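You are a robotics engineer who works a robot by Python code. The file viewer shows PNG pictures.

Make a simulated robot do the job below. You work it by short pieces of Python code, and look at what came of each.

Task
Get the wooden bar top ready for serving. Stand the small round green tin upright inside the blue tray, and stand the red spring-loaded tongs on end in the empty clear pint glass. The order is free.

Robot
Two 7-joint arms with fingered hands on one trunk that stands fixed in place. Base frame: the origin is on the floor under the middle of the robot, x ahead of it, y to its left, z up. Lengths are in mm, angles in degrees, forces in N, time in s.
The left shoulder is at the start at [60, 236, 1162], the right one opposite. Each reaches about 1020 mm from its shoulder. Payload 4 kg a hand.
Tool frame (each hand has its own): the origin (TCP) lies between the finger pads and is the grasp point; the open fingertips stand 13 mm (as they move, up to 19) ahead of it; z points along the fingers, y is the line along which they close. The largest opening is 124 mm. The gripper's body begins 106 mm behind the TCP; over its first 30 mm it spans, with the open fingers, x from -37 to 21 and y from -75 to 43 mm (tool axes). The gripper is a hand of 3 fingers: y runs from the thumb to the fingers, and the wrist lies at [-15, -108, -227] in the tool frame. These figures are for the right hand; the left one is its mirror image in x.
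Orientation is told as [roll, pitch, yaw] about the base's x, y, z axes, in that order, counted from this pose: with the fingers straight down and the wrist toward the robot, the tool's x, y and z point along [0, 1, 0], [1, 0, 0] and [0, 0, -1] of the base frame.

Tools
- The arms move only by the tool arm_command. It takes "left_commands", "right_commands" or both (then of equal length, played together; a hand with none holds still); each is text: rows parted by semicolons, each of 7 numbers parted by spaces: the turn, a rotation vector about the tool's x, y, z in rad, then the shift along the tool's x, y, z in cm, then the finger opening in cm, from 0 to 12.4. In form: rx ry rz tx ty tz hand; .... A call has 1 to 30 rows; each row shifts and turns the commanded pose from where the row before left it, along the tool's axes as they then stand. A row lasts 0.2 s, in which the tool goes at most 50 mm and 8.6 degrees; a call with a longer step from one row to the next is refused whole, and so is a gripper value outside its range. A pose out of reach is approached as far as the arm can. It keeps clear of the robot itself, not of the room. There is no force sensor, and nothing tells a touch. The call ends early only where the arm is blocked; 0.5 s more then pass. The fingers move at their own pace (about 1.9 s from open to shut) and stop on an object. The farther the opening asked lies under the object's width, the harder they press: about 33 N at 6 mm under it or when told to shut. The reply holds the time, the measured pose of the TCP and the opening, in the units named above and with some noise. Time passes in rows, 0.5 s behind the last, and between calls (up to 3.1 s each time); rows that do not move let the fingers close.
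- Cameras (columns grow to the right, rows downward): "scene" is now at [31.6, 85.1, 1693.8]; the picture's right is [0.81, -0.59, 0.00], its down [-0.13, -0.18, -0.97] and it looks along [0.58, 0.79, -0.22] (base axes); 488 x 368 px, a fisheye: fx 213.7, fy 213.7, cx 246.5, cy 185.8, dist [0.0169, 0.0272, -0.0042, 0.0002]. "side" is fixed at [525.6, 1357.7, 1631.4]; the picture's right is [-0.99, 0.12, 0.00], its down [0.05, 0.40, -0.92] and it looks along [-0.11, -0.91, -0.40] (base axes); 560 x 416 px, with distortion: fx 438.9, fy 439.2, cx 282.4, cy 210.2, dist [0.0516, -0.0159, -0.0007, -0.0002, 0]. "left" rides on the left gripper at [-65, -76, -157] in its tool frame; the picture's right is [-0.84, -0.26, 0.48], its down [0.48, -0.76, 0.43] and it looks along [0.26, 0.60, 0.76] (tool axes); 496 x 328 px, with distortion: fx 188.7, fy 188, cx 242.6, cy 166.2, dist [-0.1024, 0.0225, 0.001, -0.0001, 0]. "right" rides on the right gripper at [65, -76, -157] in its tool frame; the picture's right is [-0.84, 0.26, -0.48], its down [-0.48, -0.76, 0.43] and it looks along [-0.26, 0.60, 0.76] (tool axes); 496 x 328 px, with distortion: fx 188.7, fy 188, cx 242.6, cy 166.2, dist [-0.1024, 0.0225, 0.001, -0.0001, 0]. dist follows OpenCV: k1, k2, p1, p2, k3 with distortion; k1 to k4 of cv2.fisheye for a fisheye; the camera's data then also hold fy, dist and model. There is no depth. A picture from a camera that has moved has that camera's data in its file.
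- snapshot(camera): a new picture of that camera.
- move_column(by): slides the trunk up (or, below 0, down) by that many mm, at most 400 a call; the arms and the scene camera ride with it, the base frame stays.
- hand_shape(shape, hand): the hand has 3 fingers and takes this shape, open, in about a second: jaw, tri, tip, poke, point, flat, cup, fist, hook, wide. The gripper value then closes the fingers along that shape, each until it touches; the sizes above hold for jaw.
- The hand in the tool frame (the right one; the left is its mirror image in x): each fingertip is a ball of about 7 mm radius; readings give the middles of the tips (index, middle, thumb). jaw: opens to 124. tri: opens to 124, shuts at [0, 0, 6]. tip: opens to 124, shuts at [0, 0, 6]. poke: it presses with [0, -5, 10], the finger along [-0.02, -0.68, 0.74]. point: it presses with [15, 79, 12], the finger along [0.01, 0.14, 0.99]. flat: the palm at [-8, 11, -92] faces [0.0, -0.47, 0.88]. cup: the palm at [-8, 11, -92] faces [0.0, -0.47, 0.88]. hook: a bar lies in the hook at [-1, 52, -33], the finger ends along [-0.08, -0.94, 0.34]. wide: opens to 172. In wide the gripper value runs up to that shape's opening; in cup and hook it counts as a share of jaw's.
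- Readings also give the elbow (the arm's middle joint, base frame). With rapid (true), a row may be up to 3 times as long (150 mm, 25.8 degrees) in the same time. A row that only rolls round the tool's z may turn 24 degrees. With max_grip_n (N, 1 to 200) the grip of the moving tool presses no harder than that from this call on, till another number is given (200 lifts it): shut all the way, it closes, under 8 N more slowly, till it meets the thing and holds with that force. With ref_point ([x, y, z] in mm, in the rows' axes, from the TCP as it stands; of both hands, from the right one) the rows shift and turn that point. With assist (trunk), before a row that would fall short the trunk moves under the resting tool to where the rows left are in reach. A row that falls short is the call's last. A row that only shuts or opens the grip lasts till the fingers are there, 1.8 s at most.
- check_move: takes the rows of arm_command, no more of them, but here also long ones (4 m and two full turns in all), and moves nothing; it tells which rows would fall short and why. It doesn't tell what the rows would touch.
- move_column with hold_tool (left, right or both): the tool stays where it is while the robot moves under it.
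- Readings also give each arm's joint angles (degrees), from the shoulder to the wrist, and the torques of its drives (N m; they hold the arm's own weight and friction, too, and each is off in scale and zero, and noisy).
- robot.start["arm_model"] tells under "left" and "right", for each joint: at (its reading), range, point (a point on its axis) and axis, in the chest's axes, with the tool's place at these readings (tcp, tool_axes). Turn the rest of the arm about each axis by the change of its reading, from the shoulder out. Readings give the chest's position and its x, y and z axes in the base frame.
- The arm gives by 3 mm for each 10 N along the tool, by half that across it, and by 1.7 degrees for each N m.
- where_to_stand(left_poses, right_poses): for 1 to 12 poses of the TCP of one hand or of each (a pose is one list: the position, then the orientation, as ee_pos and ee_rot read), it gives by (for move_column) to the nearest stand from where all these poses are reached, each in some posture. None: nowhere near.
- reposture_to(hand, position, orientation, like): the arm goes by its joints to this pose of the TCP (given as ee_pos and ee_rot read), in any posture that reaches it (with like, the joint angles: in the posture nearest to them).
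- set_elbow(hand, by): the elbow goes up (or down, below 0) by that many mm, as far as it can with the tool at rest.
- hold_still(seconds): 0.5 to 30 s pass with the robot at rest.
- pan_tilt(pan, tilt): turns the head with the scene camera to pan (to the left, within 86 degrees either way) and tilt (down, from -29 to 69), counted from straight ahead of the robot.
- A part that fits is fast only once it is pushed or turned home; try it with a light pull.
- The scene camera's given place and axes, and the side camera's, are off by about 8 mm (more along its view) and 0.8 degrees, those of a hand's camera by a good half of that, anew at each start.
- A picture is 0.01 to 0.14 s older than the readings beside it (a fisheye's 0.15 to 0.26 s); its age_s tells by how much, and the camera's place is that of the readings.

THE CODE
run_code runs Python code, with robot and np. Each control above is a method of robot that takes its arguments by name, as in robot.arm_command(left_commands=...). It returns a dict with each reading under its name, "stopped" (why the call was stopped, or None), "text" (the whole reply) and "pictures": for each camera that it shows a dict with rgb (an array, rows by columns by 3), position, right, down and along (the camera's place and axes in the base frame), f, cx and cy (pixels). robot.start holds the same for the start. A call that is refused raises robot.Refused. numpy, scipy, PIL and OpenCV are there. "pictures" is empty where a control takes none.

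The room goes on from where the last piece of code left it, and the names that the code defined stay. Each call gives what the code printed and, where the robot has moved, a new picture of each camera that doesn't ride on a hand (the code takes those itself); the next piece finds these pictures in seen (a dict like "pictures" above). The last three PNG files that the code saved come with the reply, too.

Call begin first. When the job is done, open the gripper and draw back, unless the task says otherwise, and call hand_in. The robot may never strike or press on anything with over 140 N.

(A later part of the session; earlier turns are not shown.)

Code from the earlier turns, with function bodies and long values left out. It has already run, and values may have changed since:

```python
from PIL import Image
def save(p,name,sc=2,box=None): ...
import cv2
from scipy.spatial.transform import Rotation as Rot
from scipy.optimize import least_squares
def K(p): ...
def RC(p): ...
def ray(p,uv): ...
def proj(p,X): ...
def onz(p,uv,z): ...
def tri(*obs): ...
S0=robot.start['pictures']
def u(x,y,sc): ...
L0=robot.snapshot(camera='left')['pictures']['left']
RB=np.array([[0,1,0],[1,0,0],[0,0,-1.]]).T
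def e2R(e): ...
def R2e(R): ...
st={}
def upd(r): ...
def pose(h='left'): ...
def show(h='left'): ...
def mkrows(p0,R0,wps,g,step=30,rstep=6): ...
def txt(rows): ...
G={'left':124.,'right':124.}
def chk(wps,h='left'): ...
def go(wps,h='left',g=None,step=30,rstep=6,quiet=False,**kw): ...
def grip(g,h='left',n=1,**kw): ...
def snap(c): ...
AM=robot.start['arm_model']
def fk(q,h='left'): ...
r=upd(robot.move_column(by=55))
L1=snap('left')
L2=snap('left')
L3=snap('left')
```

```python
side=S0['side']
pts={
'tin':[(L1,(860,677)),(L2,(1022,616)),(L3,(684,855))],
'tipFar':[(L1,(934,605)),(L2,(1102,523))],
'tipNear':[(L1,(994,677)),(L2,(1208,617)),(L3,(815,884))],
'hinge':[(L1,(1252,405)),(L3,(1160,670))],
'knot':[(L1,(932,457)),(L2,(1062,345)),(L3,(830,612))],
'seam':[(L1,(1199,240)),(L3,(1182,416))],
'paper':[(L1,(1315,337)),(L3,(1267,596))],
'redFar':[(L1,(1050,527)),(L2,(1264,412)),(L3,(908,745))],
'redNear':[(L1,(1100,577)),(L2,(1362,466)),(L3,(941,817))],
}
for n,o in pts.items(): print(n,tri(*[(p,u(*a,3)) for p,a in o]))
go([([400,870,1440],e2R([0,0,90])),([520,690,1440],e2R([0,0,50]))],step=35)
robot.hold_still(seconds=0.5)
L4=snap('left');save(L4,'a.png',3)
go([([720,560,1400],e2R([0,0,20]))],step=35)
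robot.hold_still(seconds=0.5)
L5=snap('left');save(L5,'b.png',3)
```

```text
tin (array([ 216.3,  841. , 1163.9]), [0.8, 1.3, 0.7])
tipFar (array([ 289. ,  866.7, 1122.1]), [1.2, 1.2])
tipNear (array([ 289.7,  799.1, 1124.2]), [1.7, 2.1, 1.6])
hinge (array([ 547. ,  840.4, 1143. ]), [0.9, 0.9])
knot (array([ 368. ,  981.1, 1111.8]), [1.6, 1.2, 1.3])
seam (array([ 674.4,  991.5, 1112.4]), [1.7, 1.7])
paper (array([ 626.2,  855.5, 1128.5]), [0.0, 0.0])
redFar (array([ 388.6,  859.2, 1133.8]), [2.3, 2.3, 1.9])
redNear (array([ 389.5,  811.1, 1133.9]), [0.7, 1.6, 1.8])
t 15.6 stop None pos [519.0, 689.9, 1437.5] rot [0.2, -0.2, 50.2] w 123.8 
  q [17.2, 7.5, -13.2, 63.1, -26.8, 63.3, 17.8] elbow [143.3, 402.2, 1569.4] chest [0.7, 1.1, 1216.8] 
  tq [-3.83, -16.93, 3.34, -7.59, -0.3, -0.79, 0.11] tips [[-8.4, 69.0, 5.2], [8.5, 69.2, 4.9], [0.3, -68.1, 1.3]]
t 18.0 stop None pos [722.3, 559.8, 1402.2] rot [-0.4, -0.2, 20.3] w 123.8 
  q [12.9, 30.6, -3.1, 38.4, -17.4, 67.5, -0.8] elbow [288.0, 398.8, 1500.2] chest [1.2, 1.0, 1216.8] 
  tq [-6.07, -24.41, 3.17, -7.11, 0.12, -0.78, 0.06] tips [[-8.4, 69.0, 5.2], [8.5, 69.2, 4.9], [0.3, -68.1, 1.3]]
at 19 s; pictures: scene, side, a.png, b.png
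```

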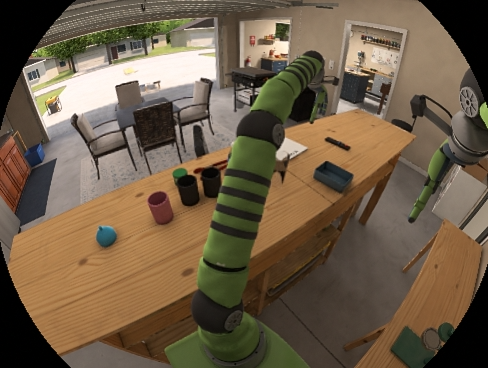

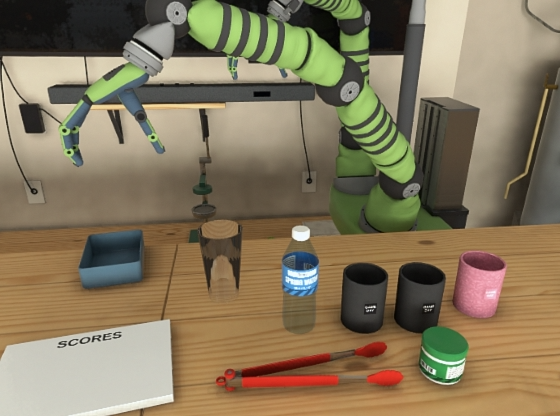

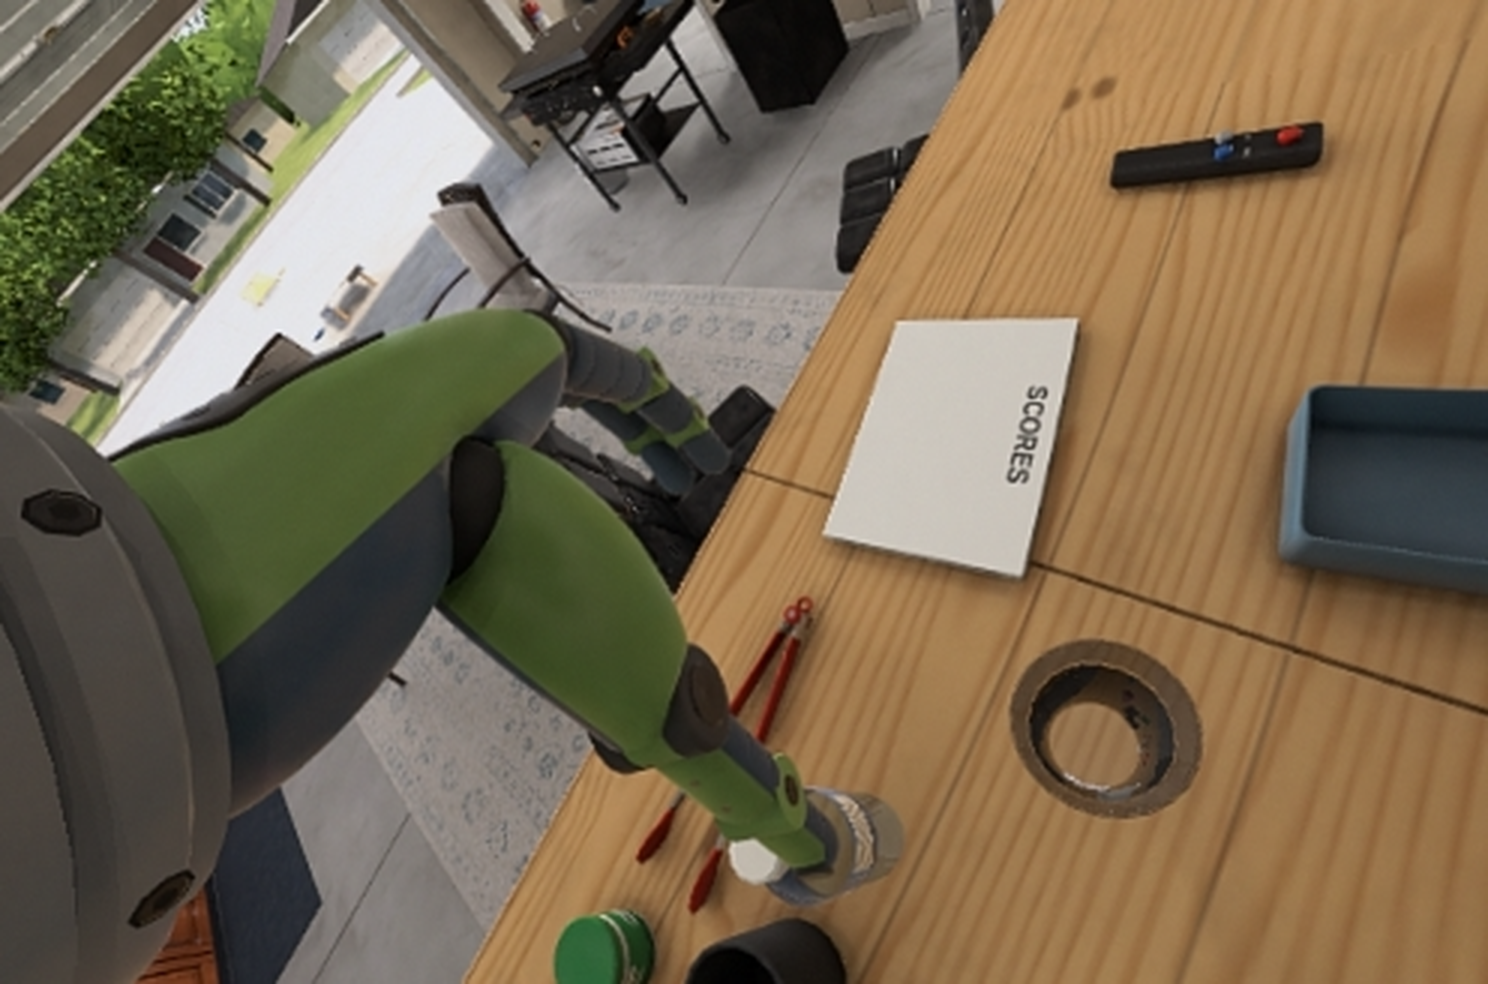

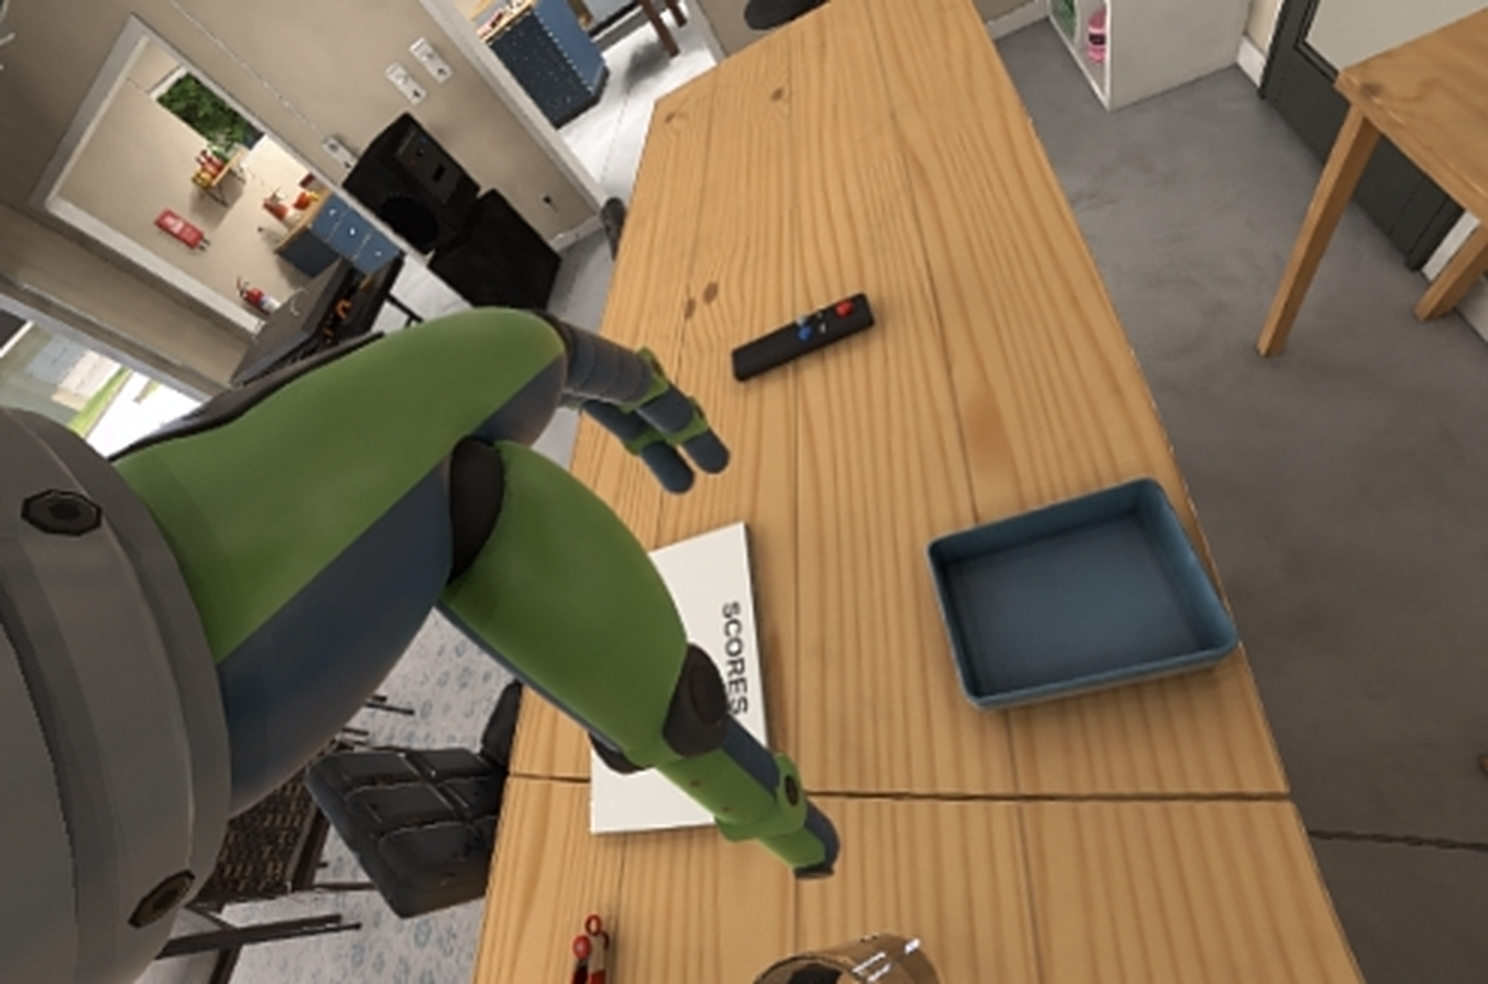

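```python
def corr(p,x):
    q=dict(p);Rc=RC(p);q['position']=np.array(p['position'])+Rc.T@x[3:6]
    Rn=Rot.from_rotvec(np.radians(x[:3])).as_matrix().T@Rc
    q['right'],q['down'],q['along']=Rn;return q
V={'L0':L0,'L1':L1,'L2':L2,'L3':L3,'L4':L4,'L5':L5,'side':side}
def m3(**k): return {a:(u(*b,2.5) if a=='side' else u(*b,3)) for a,b in k.items()}
OB={
'tin':m3(L0=(569,953),L1=(860,677),L2=(1022,616),L3=(684,855),L4=(590,957),side=(1112,848)),
'tipFar':m3(L0=(570,879),L1=(934,605),L2=(1102,523),L4=(640,863),side=(1008,943)),
'tipNear':m3(L1=(994,677),L2=(1208,617),L3=(815,884),L4=(692,912),side=(967,866)),
'hinge':m3(L1=(1252,405),L3=(1160,670),L4=(793,612),L5=(582,945),side=(574,932)),
'ring':m3(L3=(1180,665),L4=(805,605),L5=(593,925),side=(553,951)),
'knot':m3(L1=(932,457),L2=(1062,345),L3=(830,612)),
'knot2':m3(L2=(1255,522),L3=(882,823),side=(890,915)),
'seam':m3(L1=(1199,240),L3=(1182,416),L4=(746,470),L5=(508,775)),
'seamN':m3(L0=(861,397),L5=(1290,798),side=(441,611)),
'paper':m3(L1=(1315,337),L3=(1267,596),L4=(824,535),L5=(591,831),side=(433,988)),
'paper2':m3(L4=(1024,574),side=(425,800)),
'paper3':m3(L0=(592,420),L4=(1078,319),L5=(744,522),side=(17,865)),
'redbtn':m3(L0=(641,291),L4=(1290,133),L5=(845,307)),
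'bluebtn':m3(L4=(1222,150),L5=(804,331)),
'knot3':m3(L4=(1104,88),L5=(711,292)),
'cap':m3(L1=(1430,590),L4=(753,861),side=(752,574)),
}
tipsT=np.array([[-8.4,69.0,5.2],[8.5,69.2,4.9]])
Rt=np.array([[-0.2562,-0.8372,-0.483],[-0.7604,0.4831,-0.4341],[0.5968,0.256,-0.7605]])@e2R([-0.1,0,0])
camT=dict(L0);camT['position']=np.array([-65,-76,-157.]);camT['right'],camT['down'],camT['along']=Rt
print('tips nominal px*3',(proj(camT,tipsT)+.5)*3)
tipuv=[u(711,456,3),u(677,475,3)]
names=list(OB);vn=[v for v in V if v!='side']
X0=np.array([tri(*[(V[v],uv) for v,uv in OB[n].items()])[0] for n in names])
def unpack(x):
    xh,xs=x[:6],x[6:12];xv=x[12:12+6*len(vn)].reshape(-1,6);X=x[12+6*len(vn):].reshape(-1,3)
    C={v:corr(corr(V[v],xh),xv[i]) for i,v in enumerate(vn)};C['side']=corr(side,xs);return xh,xs,xv,X,C
def res(x):
    xh,xs,xv,X,C=unpack(x);r=[xh/np.array([.4,.4,.4,3,3,4]),xs/np.array([.6,.6,.6,6,6,10]),(xv/np.array([.12]*3+[1.2]*3)).ravel()]
    for n,Xi in zip(names,X):
        for v,uv in OB[n].items(): r.append((proj(C[v],Xi)-uv)/0.6)
    r.append((proj(corr(camT,xh),tipsT)-np.array(tipuv)).ravel()/1.0)
    return np.concatenate(r)
sol=least_squares(res,np.r_[np.zeros(12+6*len(vn)),X0.ravel()],loss='soft_l1')
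xh,xs,xv,X,C=unpack(sol.x)
print(np.round(xh,2).tolist(),np.round(xs,2).tolist(),np.sqrt(np.mean(sol.fun**2)))
for n,Xi in zip(names,X): print(n,Xi,[round(float(np.linalg.norm(proj(C[v],Xi)-uv)),1) for v,uv in OB[n].items()])
```

```text
tips nominal px*3 [[714.4 468.5]
 [679.2 488.5]]
[-0.42, -0.13, 0.17, 1.11, 3.38, -0.69] [0.16, 0.24, 0.2, -2.83, 4.31, 11.83] 0.8677618710932279
tin [ 213.2  834.9 1164.9] [1.2, 0.3, 0.2, 0.3, 2.0, 1.2]
tipFar [ 283.8  860.6 1123.5] [0.2, 0.2, 0.5, 0.7, 0.2]
tipNear [ 285.6  793.5 1124. ] [0.4, 0.4, 0.2, 0.6, 0.0]
hinge [ 544.2  834.9 1137. ] [0.1, 0.3, 0.4, 0.7, 0.3]
ring [ 557.4  834.5 1124.3] [0.5, 0.2, 0.2, 0.1]
knot [ 363.6  975.7 1108.8] [0.3, 0.1, 0.1]
knot2 [ 342.9  816.7 1110.5] [0.2, 0.6, 0.4]
seam [ 668.6  985.2 1109.6] [0.6, 0.6, 0.2, 0.1]
seamN [ 669.2  352.5 1107.8] [0.1, 0.3, 0.7]
paper [ 625.5  851.  1121. ] [0.9, 0.7, 0.3, 0.8, 0.4]
paper2 [ 651.1  673.2 1121. ] [1.0, 0.5]
paper3 [ 906.   710.6 1124.3] [3.7, 0.1, 0.5, 0.1]
redbtn [1148.9  592.6 1123.6] [1.8, 0.1, 0.5]
bluebtn [1126.8  640.7 1128.3] [0.2, 0.2]
knot3 [1286.1  786.2 1104.2] [0.2, 0.2]
cap [ 416.8  701.3 1303.6] [0.3, 3.0, 0.9]
at 19 s; pictures: none, as the robot has not moved
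```

```python
ZT=1109.
def circ(p,uvs,z,sc=3):
    P=np.array([onz(p,u(*a,sc),z)[:2] for a in uvs])
    s=least_squares(lambda c:np.linalg.norm(P-c[:2],axis=1)-c[2],np.r_[P.mean(0),30]);return s.x,np.round(s.fun,1)
print('tin',circ(C['L2'],[(947,615),(1020,548),(1098,620),(1030,686),(968,567),(1078,569)],1165))
print('cup1',circ(C['L1'],[(867,865),(935,795),(1025,880),(960,958)],1210))
print('cup2',circ(C['L1'],[(1033,775),(1110,708),(1215,805),(1140,879)],1210))
for z in (1250,1258,1266):
    print('glass',z,circ(C['L4'],[(1010,715),(1095,639),(1203,740),(1120,819),(1035,662),(1175,672),(1185,792),(1045,790)],z), circ(C['side'],[(497,572),(551,549),(606,568),(551,597)],z,2.5))
for a,b,c in [((927,545),(1309,387),(223,586)),((975,703),(1299,537),(354,657))]:
    pass
for z in (1150,1155,1160):
    print(z,[onz(C['L5'],u(*a,3),z) for a in [(926,543),(1155,476),(1243,642),(972,708)]])
    print('  ',[onz(C['side'],u(*a,2.5),z) for a in [(196,672),(222,587),(357,573),(356,656)]])
def ring(c,r,z,n=40):
    t=np.linspace(0,2*np.pi,n);return np.c_[c[0]+r*np.cos(t),c[1]+r*np.sin(t),np.full(n,z)]
def over(p,curves,name,sc=3,box=None):
    im=cv2.resize(np.ascontiguousarray(p['rgb']),None,fx=sc,fy=sc,interpolation=cv2.INTER_CUBIC)
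    for cv in curves:
        uv=(np.atleast_2d(proj(p,cv))+.5)*sc-.5
        if len(uv)==1: cv2.circle(im,tuple(int(round(a)) for a in uv[0]),3,(0,255,255),-1)
        else: cv2.polylines(im,[np.round(uv).astype(np.int32)],False,(0,255,255),1)
    if box: im=im[box[1]*sc:box[3]*sc,box[0]*sc:box[2]*sc]
    Image.fromarray(im).save(name)
save(side,'a.png',6,(60,200,330,340))
```

```text
tin (array([212.9, 836.6,  33.8]), array([ 0. , -0.3, -0.5,  0.1, -0. ,  0.6]))
cup1 (array([201.7, 710. ,  39.3]), array([ 1. , -1.1,  1.2, -1.1]))
cup2 (array([299.7, 700.4,  39. ]), array([ 0.2, -0.2,  0.2, -0.2]))
glass 1250 (array([554.5, 587.7,  43.4]), array([ 0.2,  0. , -0.5,  0. , -0.6,  0.8, -0.2,  0.3])) (array([552.8, 572.8,  42.4]), array([-0.3,  0.3, -0.3,  0.3]))
glass 1258 (array([553.6, 587.7,  42.3]), array([ 0.2,  0. , -0.5,  0. , -0.6,  0.8, -0.2,  0.3])) (array([552.2, 589.4,  41.5]), array([-0.3,  0.3, -0.3,  0.3]))
glass 1266 (array([552.7, 587.7,  41.3]), array([ 0.2,  0. , -0.5,  0. , -0.6,  0.8, -0.2,  0.3])) (array([551.7, 606.1,  40.6]), array([-0.3,  0.3, -0.3,  0.3]))
1150 [array([ 844.7,  537.3, 1150. ]), array([ 866.9,  378. , 1150. ]), array([ 751. ,  361.4, 1150. ]), array([ 723.1,  519.3, 1150. ])]
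   [array([ 846.8,  516.4, 1150. ]), array([ 868.7,  357.7, 1150. ]), array([ 747.8,  342.9, 1150. ]), array([ 722.1,  507.2, 1150. ])]
1155 [array([ 842.6,  536.5, 1155. ]), array([ 864.5,  379.2, 1155. ]), array([ 749.9,  362.8, 1155. ]), array([ 722.4,  518.7, 1155. ])]
   [array([ 843.4,  525.2, 1155. ]), array([ 865.1,  368.2, 1155. ]), array([ 745.5,  353.5, 1155. ]), array([ 720.1,  516.1, 1155. ])]
1160 [array([ 840.4,  535.7, 1160. ]), array([ 862. ,  380.3, 1160. ]), array([ 748.9,  364.1, 1160. ]), array([ 721.7,  518.2, 1160. ])]
   [array([ 840.,  534., 1160.]), array([ 861.5,  378.6, 1160. ]), array([ 743.2,  364.2, 1160. ]), array([ 718.,  525., 1160.])]
at 19 s; pictures: a.png
```

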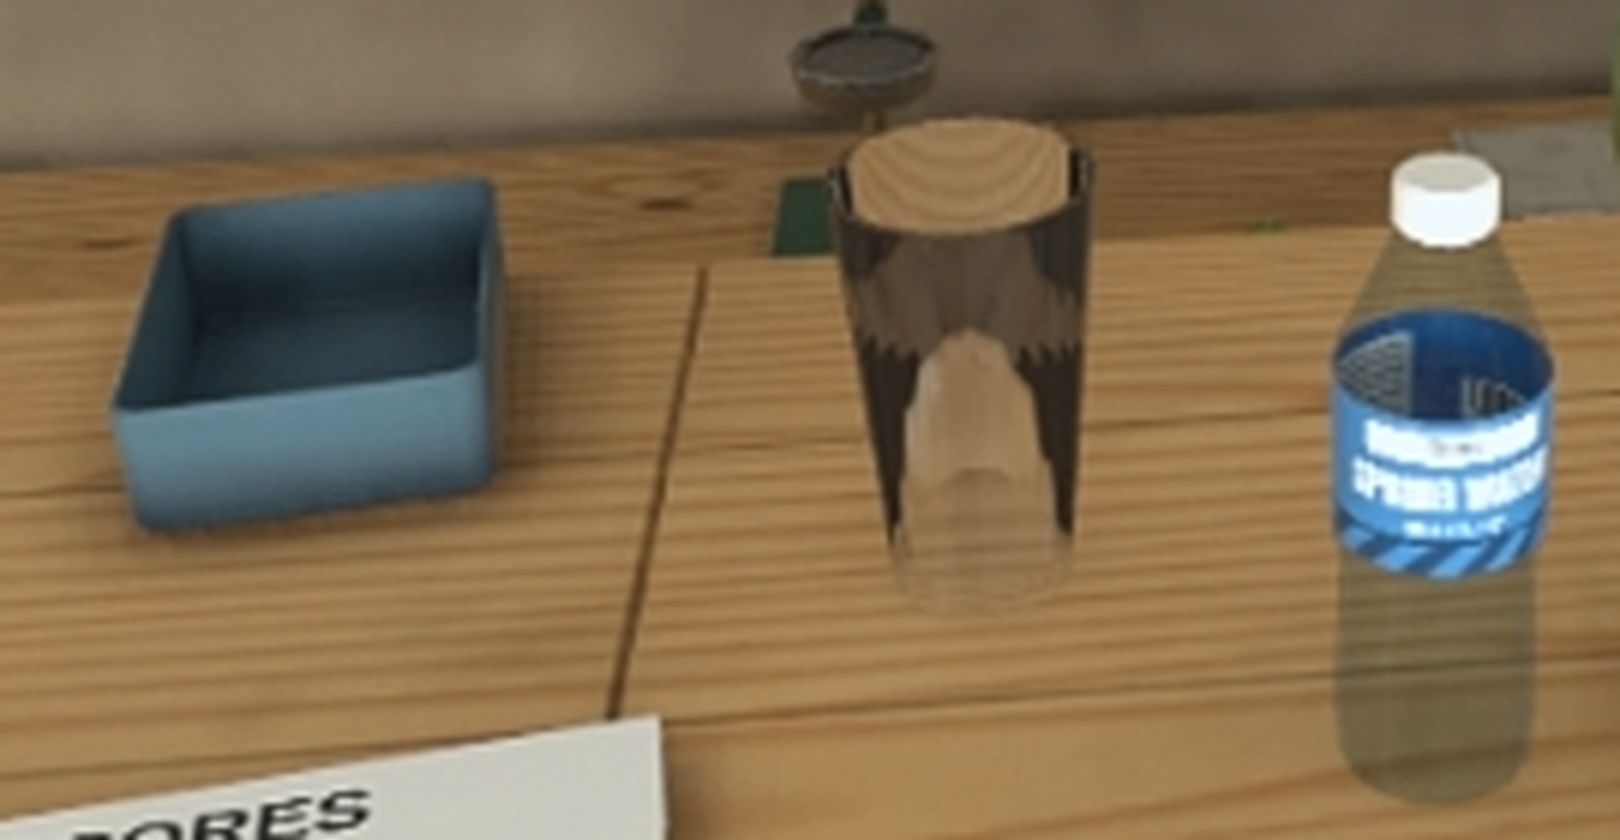

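```python
print(robot.where_to_stand(left_poses=[[792,450,1145,0,0,98],[213,836,1142,0,0,90],[430,832,1124,0,0,90]])['text'])
chk([([792,450,1260],e2R([0,0,98])),([792,450,1145],e2R([0,0,98]))])
go([([600,680,1440],e2R([0,0,15])),([420,850,1400],e2R([0,0,0]))],step=35)
ims=[]
for g in (90,66,16):
    grip(g);robot.hold_still(seconds=0.5)
    p=snap('side');uv=proj(corr(p,xs),pose()[0]).astype(int)
    ims.append(p['rgb'][max(0,uv[1]-150):uv[1]+30,uv[0]-70:uv[0]+90])
save(np.hstack(ims),'a.png',3.5)
```

```text
by: None
13 left hand would fall short: row 10 (row 10: the arm is stretched; short by 14.0 mm and 6.0 degrees; another posture of the arm reaches the last pose; with assist the robot looks for a place from which the rows are in reach)
left fingertips at the last pose, as now bent (base frame): [[788.0, 521.0, 1141.0], [771.0, 518.0, 1141.0], [799.0, 383.0, 1143.0]]
t 21.7 stop None pos [463.3, 806.2, 1410.3] rot [0.2, 0.2, 3.6] w 123.8 
  q [54.3, 34.5, 5.8, 10.9, 12.1, 94.7, -48.5] elbow [212.5, 533.6, 1430.1] chest [2.1, 2.1, 1215.0] 
  tq [-3.5, -27.94, 1.78, -6.35, 0.55, -0.31, 0.05] tips [[-8.4, 69.0, 5.2], [8.5, 69.2, 4.9], [0.3, -68.1, 1.3]]
t 23.1 stop None pos [463.3, 806.0, 1410.3] rot [0.1, 0.3, 3.7] w 91.5 
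  q [54.3, 34.4, 5.8, 11.0, 12.1, 94.7, -48.4] elbow [213.3, 533.4, 1437.0] chest [2.0, 2.1, 1215.0] 
  tq [-3.68, -28.33, 2.01, -6.33, 0.5, -0.36, 0.06] tips [[-7.7, 51.7, 5.0], [8.6, 51.6, 4.8], [-0.2, -54.4, 6.5]]
t 25.3 stop None pos [463.2, 806.0, 1410.2] rot [0.1, 0.3, 3.7] w 65.9 
  q [54.3, 34.4, 5.8, 11.0, 12.1, 94.7, -48.4] elbow [213.3, 533.4, 1437.0] chest [2.0, 2.1, 1215.0] 
  tq [-3.72, -28.33, 2.03, -6.27, 0.54, -0.4, 0.07] tips [[-7.6, 40.5, 4.5], [9.3, 40.1, 4.0], [-0.5, -40.9, 5.7]]
t 27.0 stop None pos [463.2, 806.1, 1410.2] rot [0.1, 0.3, 3.7] w 15.4 
  q [54.3, 34.4, 5.8, 11.0, 12.1, 94.7, -48.4] elbow [213.3, 533.4, 1437.0] chest [2.0, 2.1, 1215.0] 
  tq [-3.62, -28.24, 2.05, -6.35, 0.53, -0.41, 0.08] tips [[-7.7, 13.5, 5.4], [9.4, 15.3, 4.8], [-0.4, -13.7, 8.2]]
at 28 s; pictures: scene, side, a.png
```

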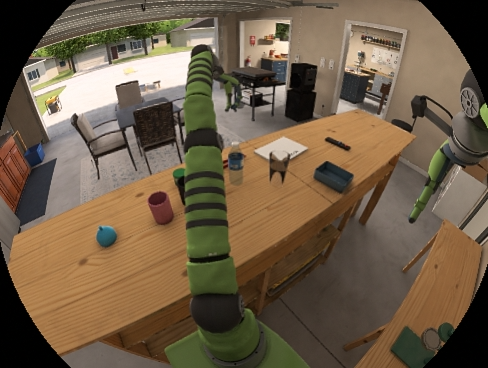

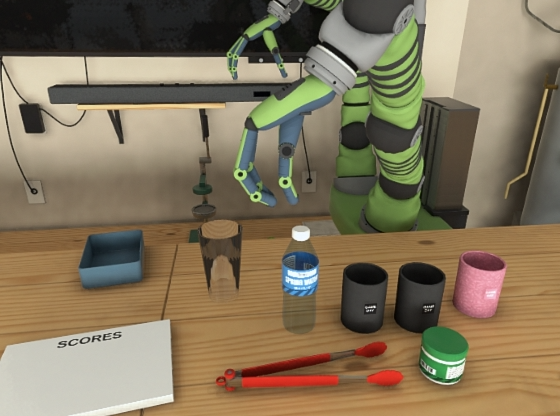

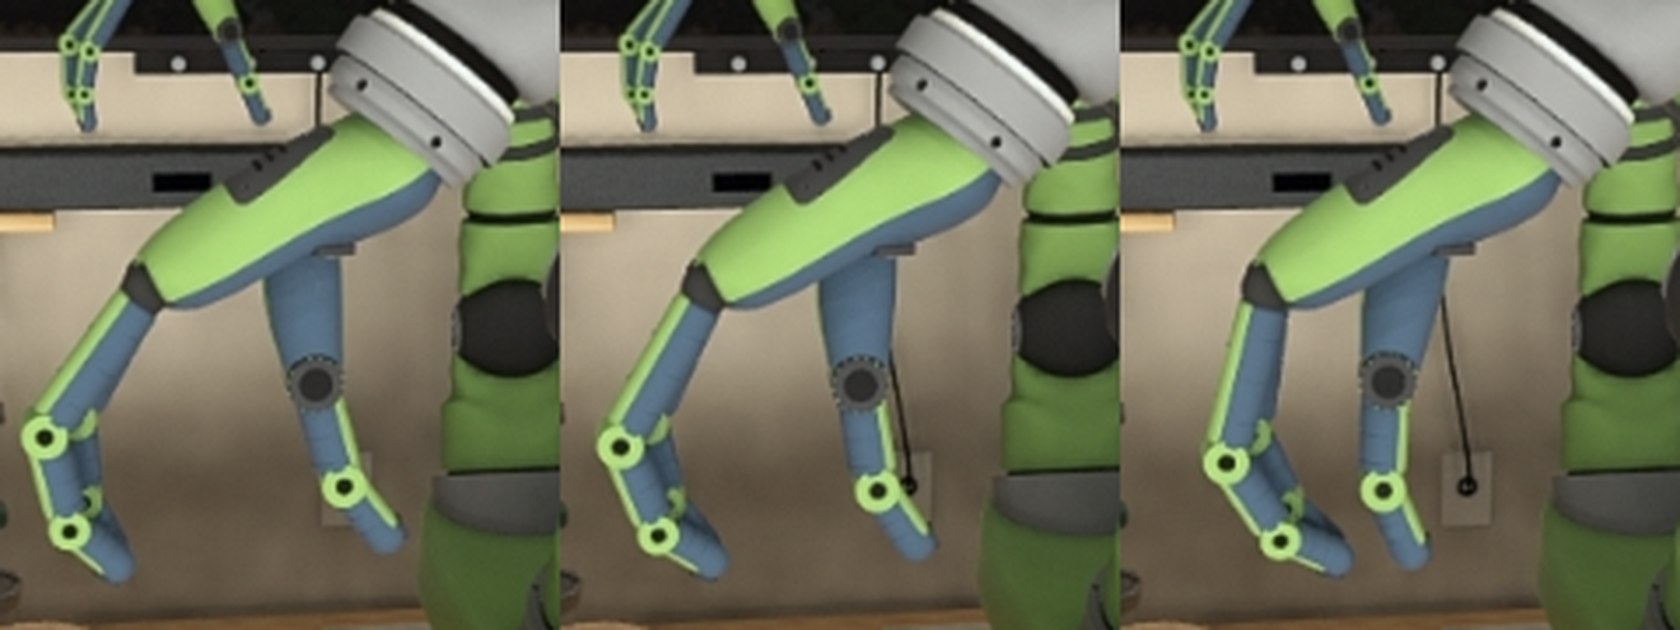

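```python
def crop(p,X,w=(80,90,150,30)):
    uv=proj(corr(p,xs),X).astype(int)
    return np.array(Image.fromarray(p['rgb']).crop((uv[0]-w[0],uv[1]-w[2],uv[0]+w[1],uv[1]+w[3])))
ims=[];hs=[]
for sh in ('tri','tip','wide'):
    r=upd(robot.hand_shape(shape=sh,hand='left'));print(sh,st['left_fingertips'])
    grip(66);robot.hold_still(seconds=0.5)
    ims.append(crop(snap('side'),pose()[0]));hs.append(snap('left')['rgb'][80:320,130:310])
save(np.hstack(ims),'a.png',3.2);save(np.hstack(hs),'b.png',3)
```

```text
tri [[-8.0, 67.8, 5.1], [8.8, 66.2, 5.5], [0.7, -66.3, 3.1]]
t 30.3 stop None pos [463.2, 806.1, 1410.2] rot [0.1, 0.3, 3.7] w 64.6 
  q [54.3, 34.4, 5.8, 11.0, 12.1, 94.7, -48.4] elbow [213.3, 533.4, 1437.0] chest [2.0, 2.1, 1215.0] 
  tq [-3.72, -28.35, 2.06, -6.32, 0.52, -0.41, 0.07] tips [[-8.1, 39.4, 4.6], [8.6, 39.6, 4.0], [-0.5, -39.7, 5.7]]
tip [[0.1, 68.5, 4.6], [7.5, -8.2, -55.7], [0.3, -68.0, 2.4]]
t 33.8 stop None pos [463.2, 806.0, 1410.2] rot [0.1, 0.3, 3.7] w 66.5 
  q [54.3, 34.4, 5.8, 11.0, 12.1, 94.7, -48.4] elbow [213.3, 533.4, 1437.0] chest [2.0, 2.1, 1215.0] 
  tq [-3.69, -28.28, 2.04, -6.3, 0.52, -0.38, 0.05] tips [[0.4, 39.8, 5.5], [9.9, -6.7, -58.2], [-0.4, -41.5, 5.8]]
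wide [[-7.9, 92.0, -12.6], [9.0, 88.7, -9.9], [0.3, -91.1, -14.8]]
t 37.6 stop None pos [463.2, 806.0, 1410.2] rot [0.1, 0.3, 3.7] w 66.4 
  q [54.3, 34.4, 5.8, 11.0, 12.1, 94.7, -48.4] elbow [213.3, 533.4, 1437.0] chest [2.0, 2.1, 1215.0] 
  tq [-3.67, -28.25, 2.1, -6.42, 0.53, -0.41, 0.09] tips [[-8.9, 39.9, 4.7], [9.4, 38.7, 4.9], [-0.6, -41.0, 6.2]]
at 38 s; pictures: scene, side, a.png, b.png
```

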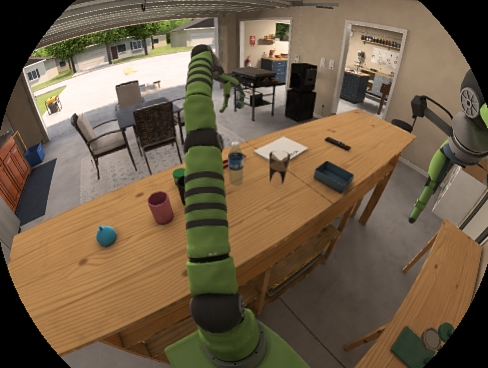

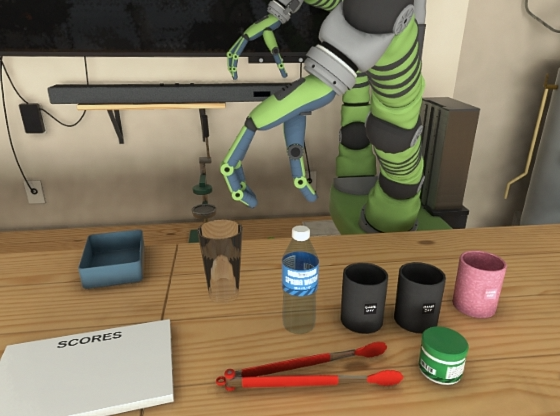

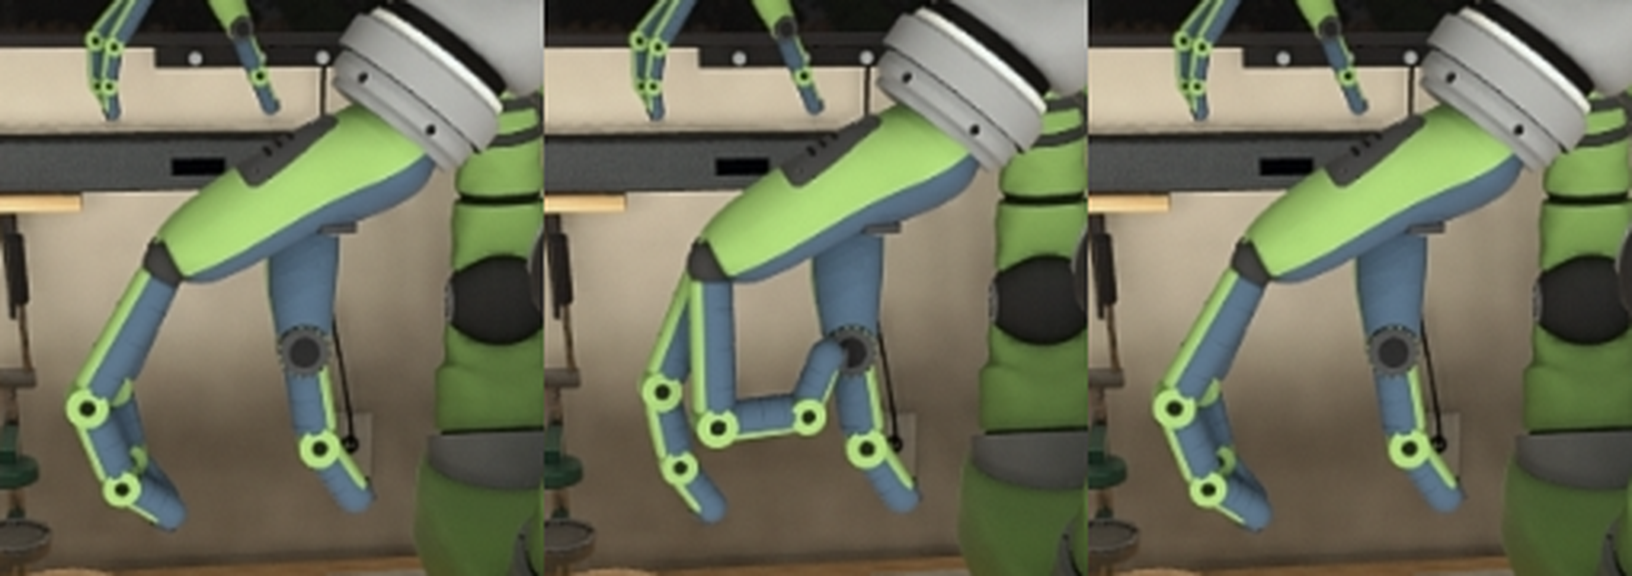

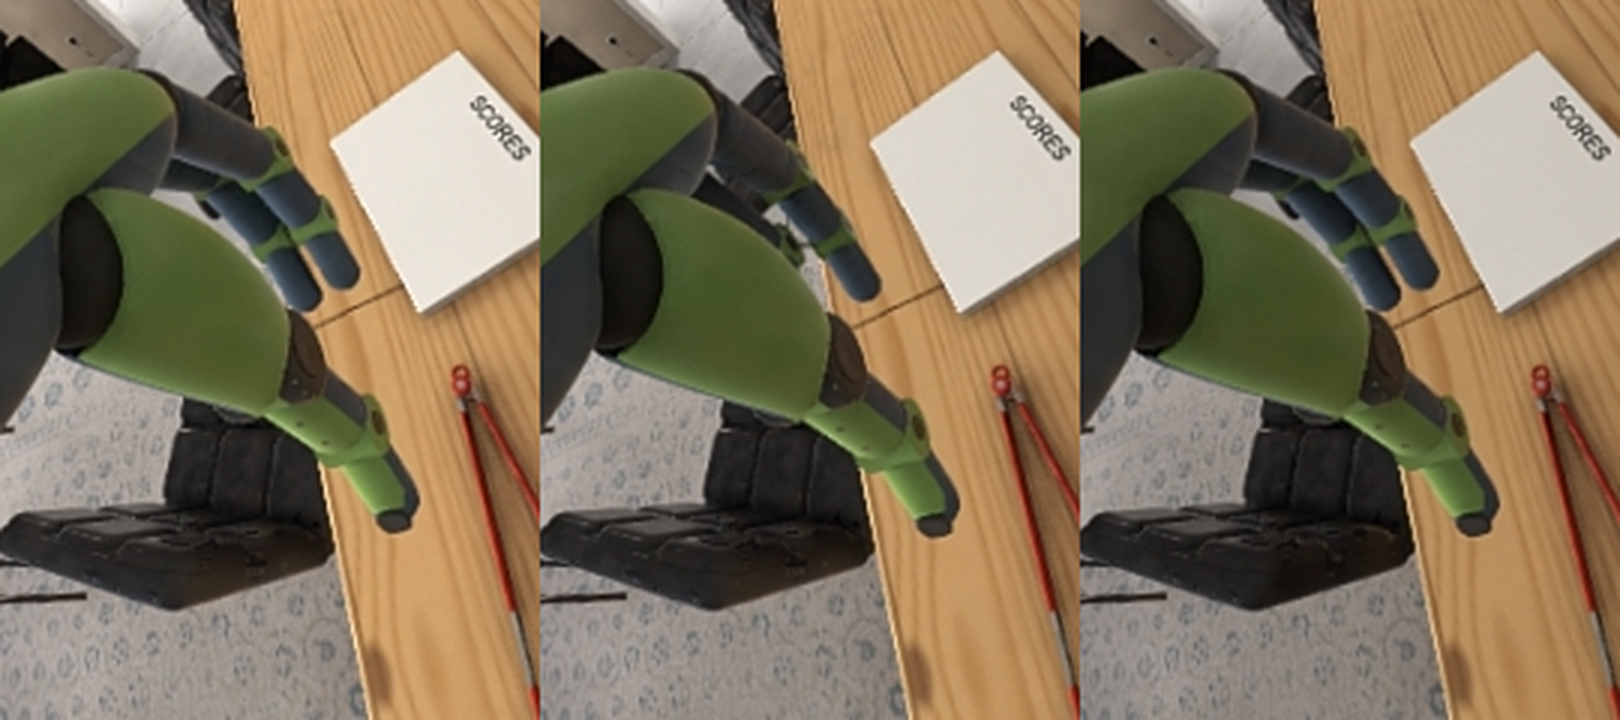

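```python
def extra(r):
    keys=('time','left_','right_','trunk travel','chest','head pan')
    return [l for l in r['text'].split('\n') if not l.startswith(keys)]
def go(wps,h='left',g=None,step=30,rstep=6,quiet=False,**kw):
    if g is not None: G[h]=g
    p,R=pose(h);rows=mkrows(p,R,wps,G[h],step,rstep)
    for i in range(0,len(rows),30):
        r=upd(robot.arm_command(**{h+'_commands':txt(rows[i:i+30])},**kw))
        e=extra(r)
        if e: print('NOTE',e)
        if r['stopped']: print('STOPPED',r['stopped']);break
    p,R=pose(h);ep=np.array(wps[-1][0])-p;er=np.degrees(np.linalg.norm(Rot.from_matrix(R.T@wps[-1][1]).as_rotvec()))
    if not quiet: show(h);print('  err',ep,round(er,1))
    if np.linalg.norm(ep)>12 or er>4: raise RuntimeError('fell short %s %.1f'%(ep,er))
    return r
upd(robot.hand_shape(shape='jaw',hand='left'));G['left']=124
print(robot.where_to_stand(left_poses=[[790,444,1148,0,-16,72],[790,444,1300,0,-16,72],[210,830,1144,0,-16,60],[430,832,1124,0,0,90]])['text'])
TIN=np.array([213,836,0.]);yaw=60
hh=np.array([np.cos(np.radians(yaw)),np.sin(np.radians(yaw)),0])
Pg=TIN-6.5*hh+[0,0,1144];Rg=e2R([0,-16,yaw])
wp=[([300,800,1400],e2R([0,-10,45])),(Pg+[0,0,230],Rg),(Pg+[0,0,110],Rg)]
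chk(wp)
```

```text
by: 0.0
12 every row is in reach
left fingertips at the last pose, as now bent (base frame): [[250.0, 887.0, 1268.0], [235.0, 894.0, 1268.0], [177.0, 775.0, 1232.0]]
at 39 s; pictures: scene, side
```

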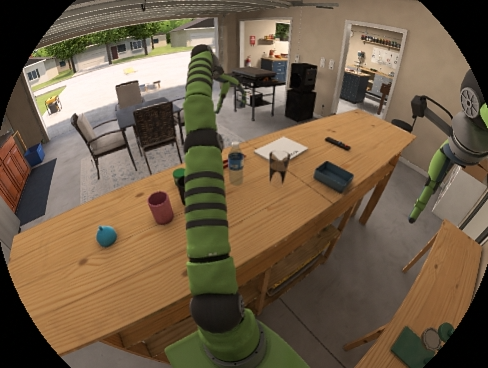

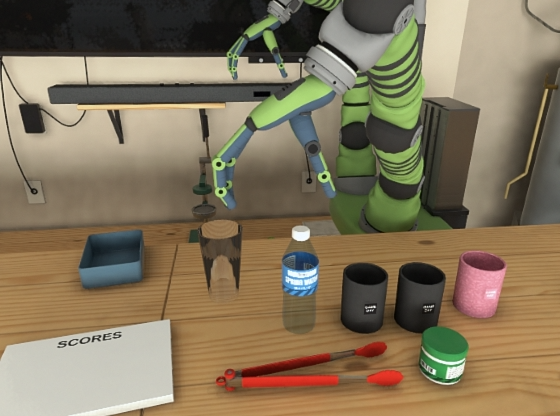

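```python
go(wp,g=110,step=30)
upd(robot.hold_still(seconds=0.5));show()
L6=snap('left');c6=corr(L6,xh)
over(c6,[ring(TIN,33.8,1165),ring(TIN,32,1109)],'a.png')
save(snap('side'),'b.png',4,(300,150,560,416))
```

```text
NOTE ["left joints allow a turn about the tool's z of: [150.0, 0.0]"]
t 43.9 stop None pos [209.4, 832.8, 1254.0] rot [0.1, -16.2, 59.9] w 110.3 
  q [56.3, -8.6, -22.4, 108.3, 50.7, 15.2, -67.8] elbow [36.6, 361.5, 1593.8] chest [1.2, 1.2, 1216.0] 
  tq [0.24, -14.5, 2.39, -8.19, 0.16, -0.28, 0.12] tips [[-8.4, 61.9, 5.0], [8.7, 61.5, 4.4], [0.1, -62.2, 4.2]]
  err [ 0.3 -2.4  0. ] 0.2
t 44.4 stop None pos [209.4, 832.9, 1254.0] rot [0.1, -16.2, 59.9] w 110.3 
  q [56.3, -8.6, -22.4, 108.3, 50.8, 15.2, -67.8] elbow [36.6, 361.5, 1593.8] chest [1.2, 1.2, 1216.0] 
  tq [0.12, -14.95, 2.18, -7.96, 0.27, -0.25, 0.07] tips [[-8.4, 61.9, 5.0], [8.7, 61.5, 4.4], [0.1, -62.2, 4.2]]
at 44 s; pictures: scene, side, a.png, b.png
```

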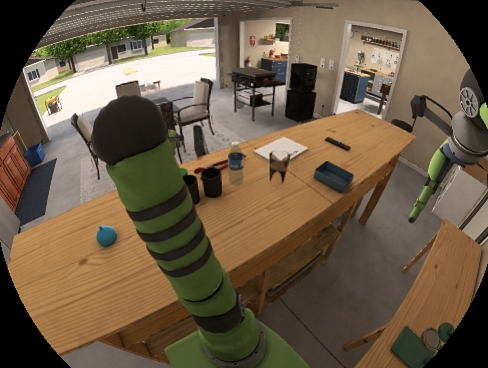

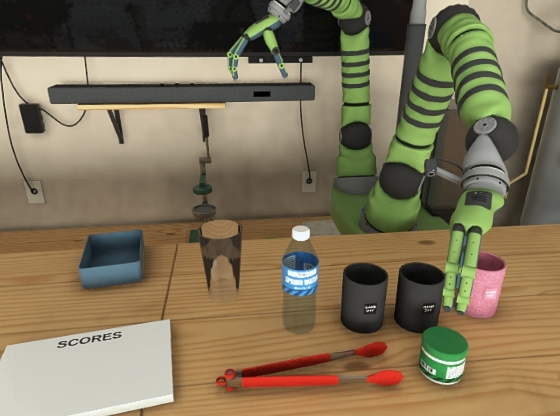

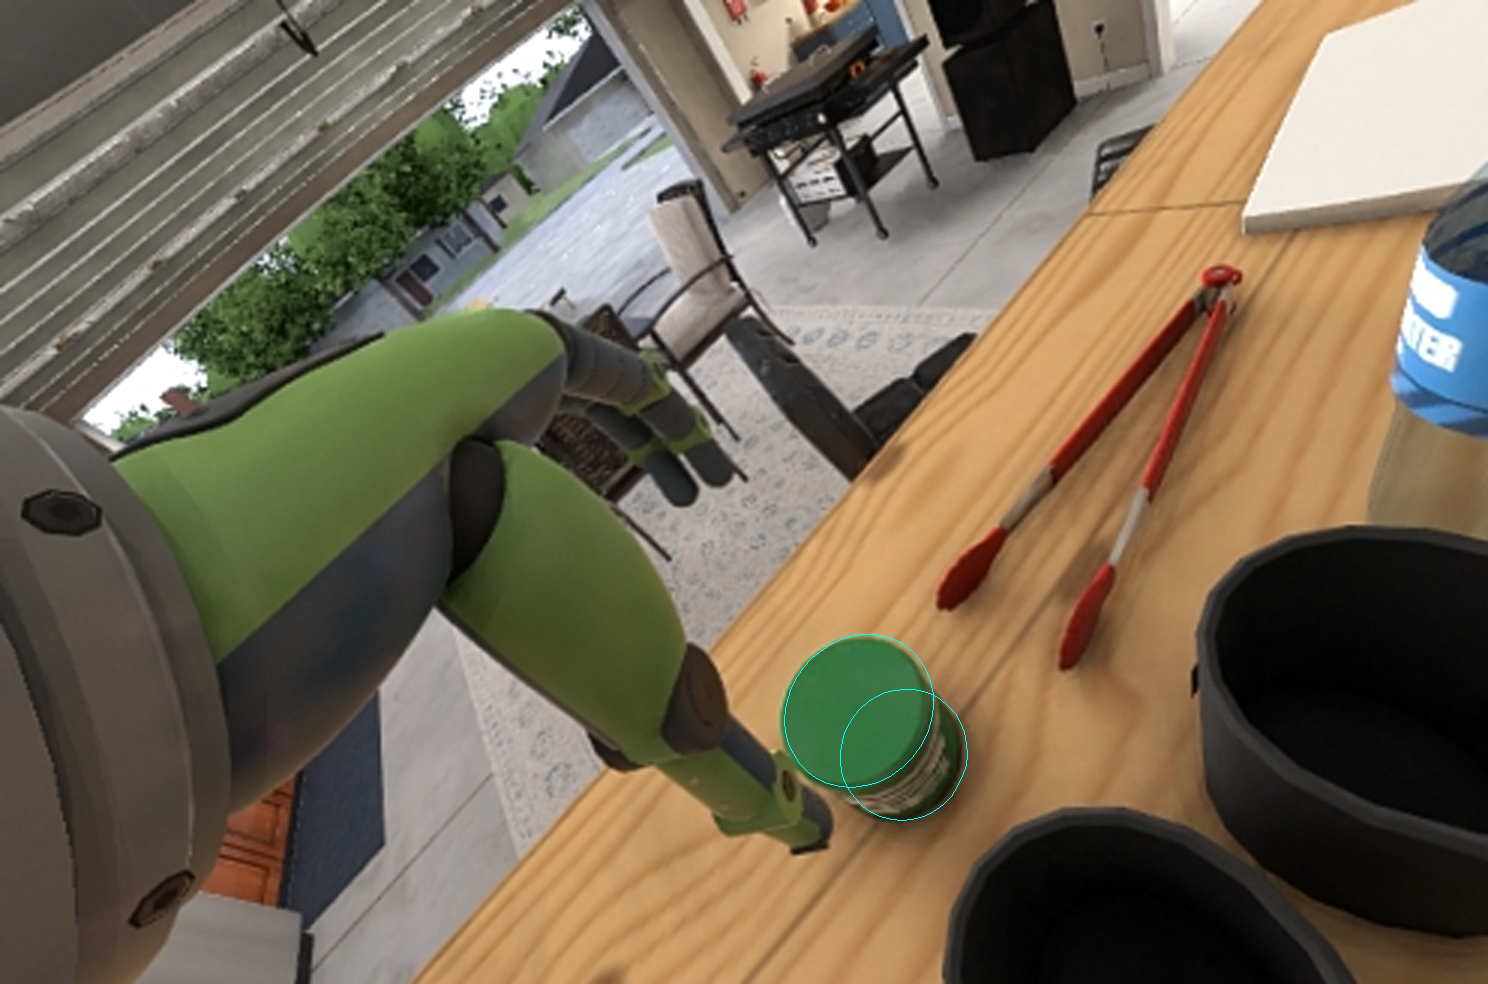

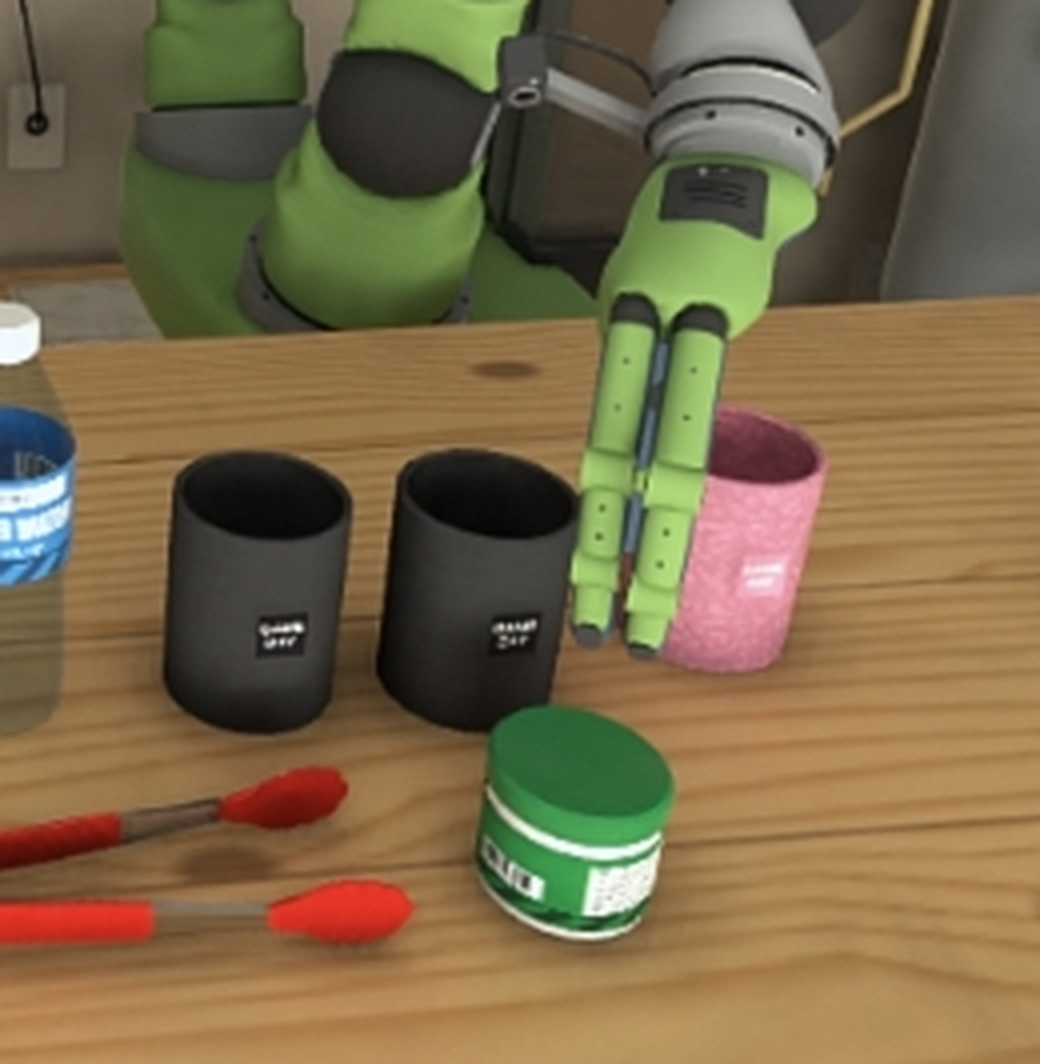

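```python
def sidecrop(name,X,half=(90,90,110,60),sc=5):
    p=snap('side');save(crop(p,X,half),name,sc);return p
TIN=np.array([212,836,0.]);Pg=TIN-6.5*hh+[0,0,1144]
go([(Pg+[0,0,35],Rg)],step=15)
L7=snap('left');over(corr(L7,xh),[ring(TIN,33.8,1165)],'a.png')
sidecrop('b.png',TIN+[0,0,1170]);
```

```text
NOTE ["left joints allow a turn about the tool's z of: [150.0, 0.0]"]
t 46.2 stop None pos [209.4, 830.2, 1178.8] rot [0.1, -16.2, 59.9] w 110.3 
  q [50.9, -3.1, -30.0, 114.3, 96.0, 14.7, -113.6] elbow [52.3, 391.9, 1586.9] chest [1.3, 1.3, 1216.0] 
  tq [0.15, -14.95, 1.7, -7.45, 0.27, 0.58, 0.07] tips [[-8.4, 61.9, 5.0], [8.7, 61.5, 4.4], [0.1, -62.2, 4.2]]
  err [-0.7  0.2  0.2] 0.2
at 46 s; pictures: scene, side, a.png, b.png
```

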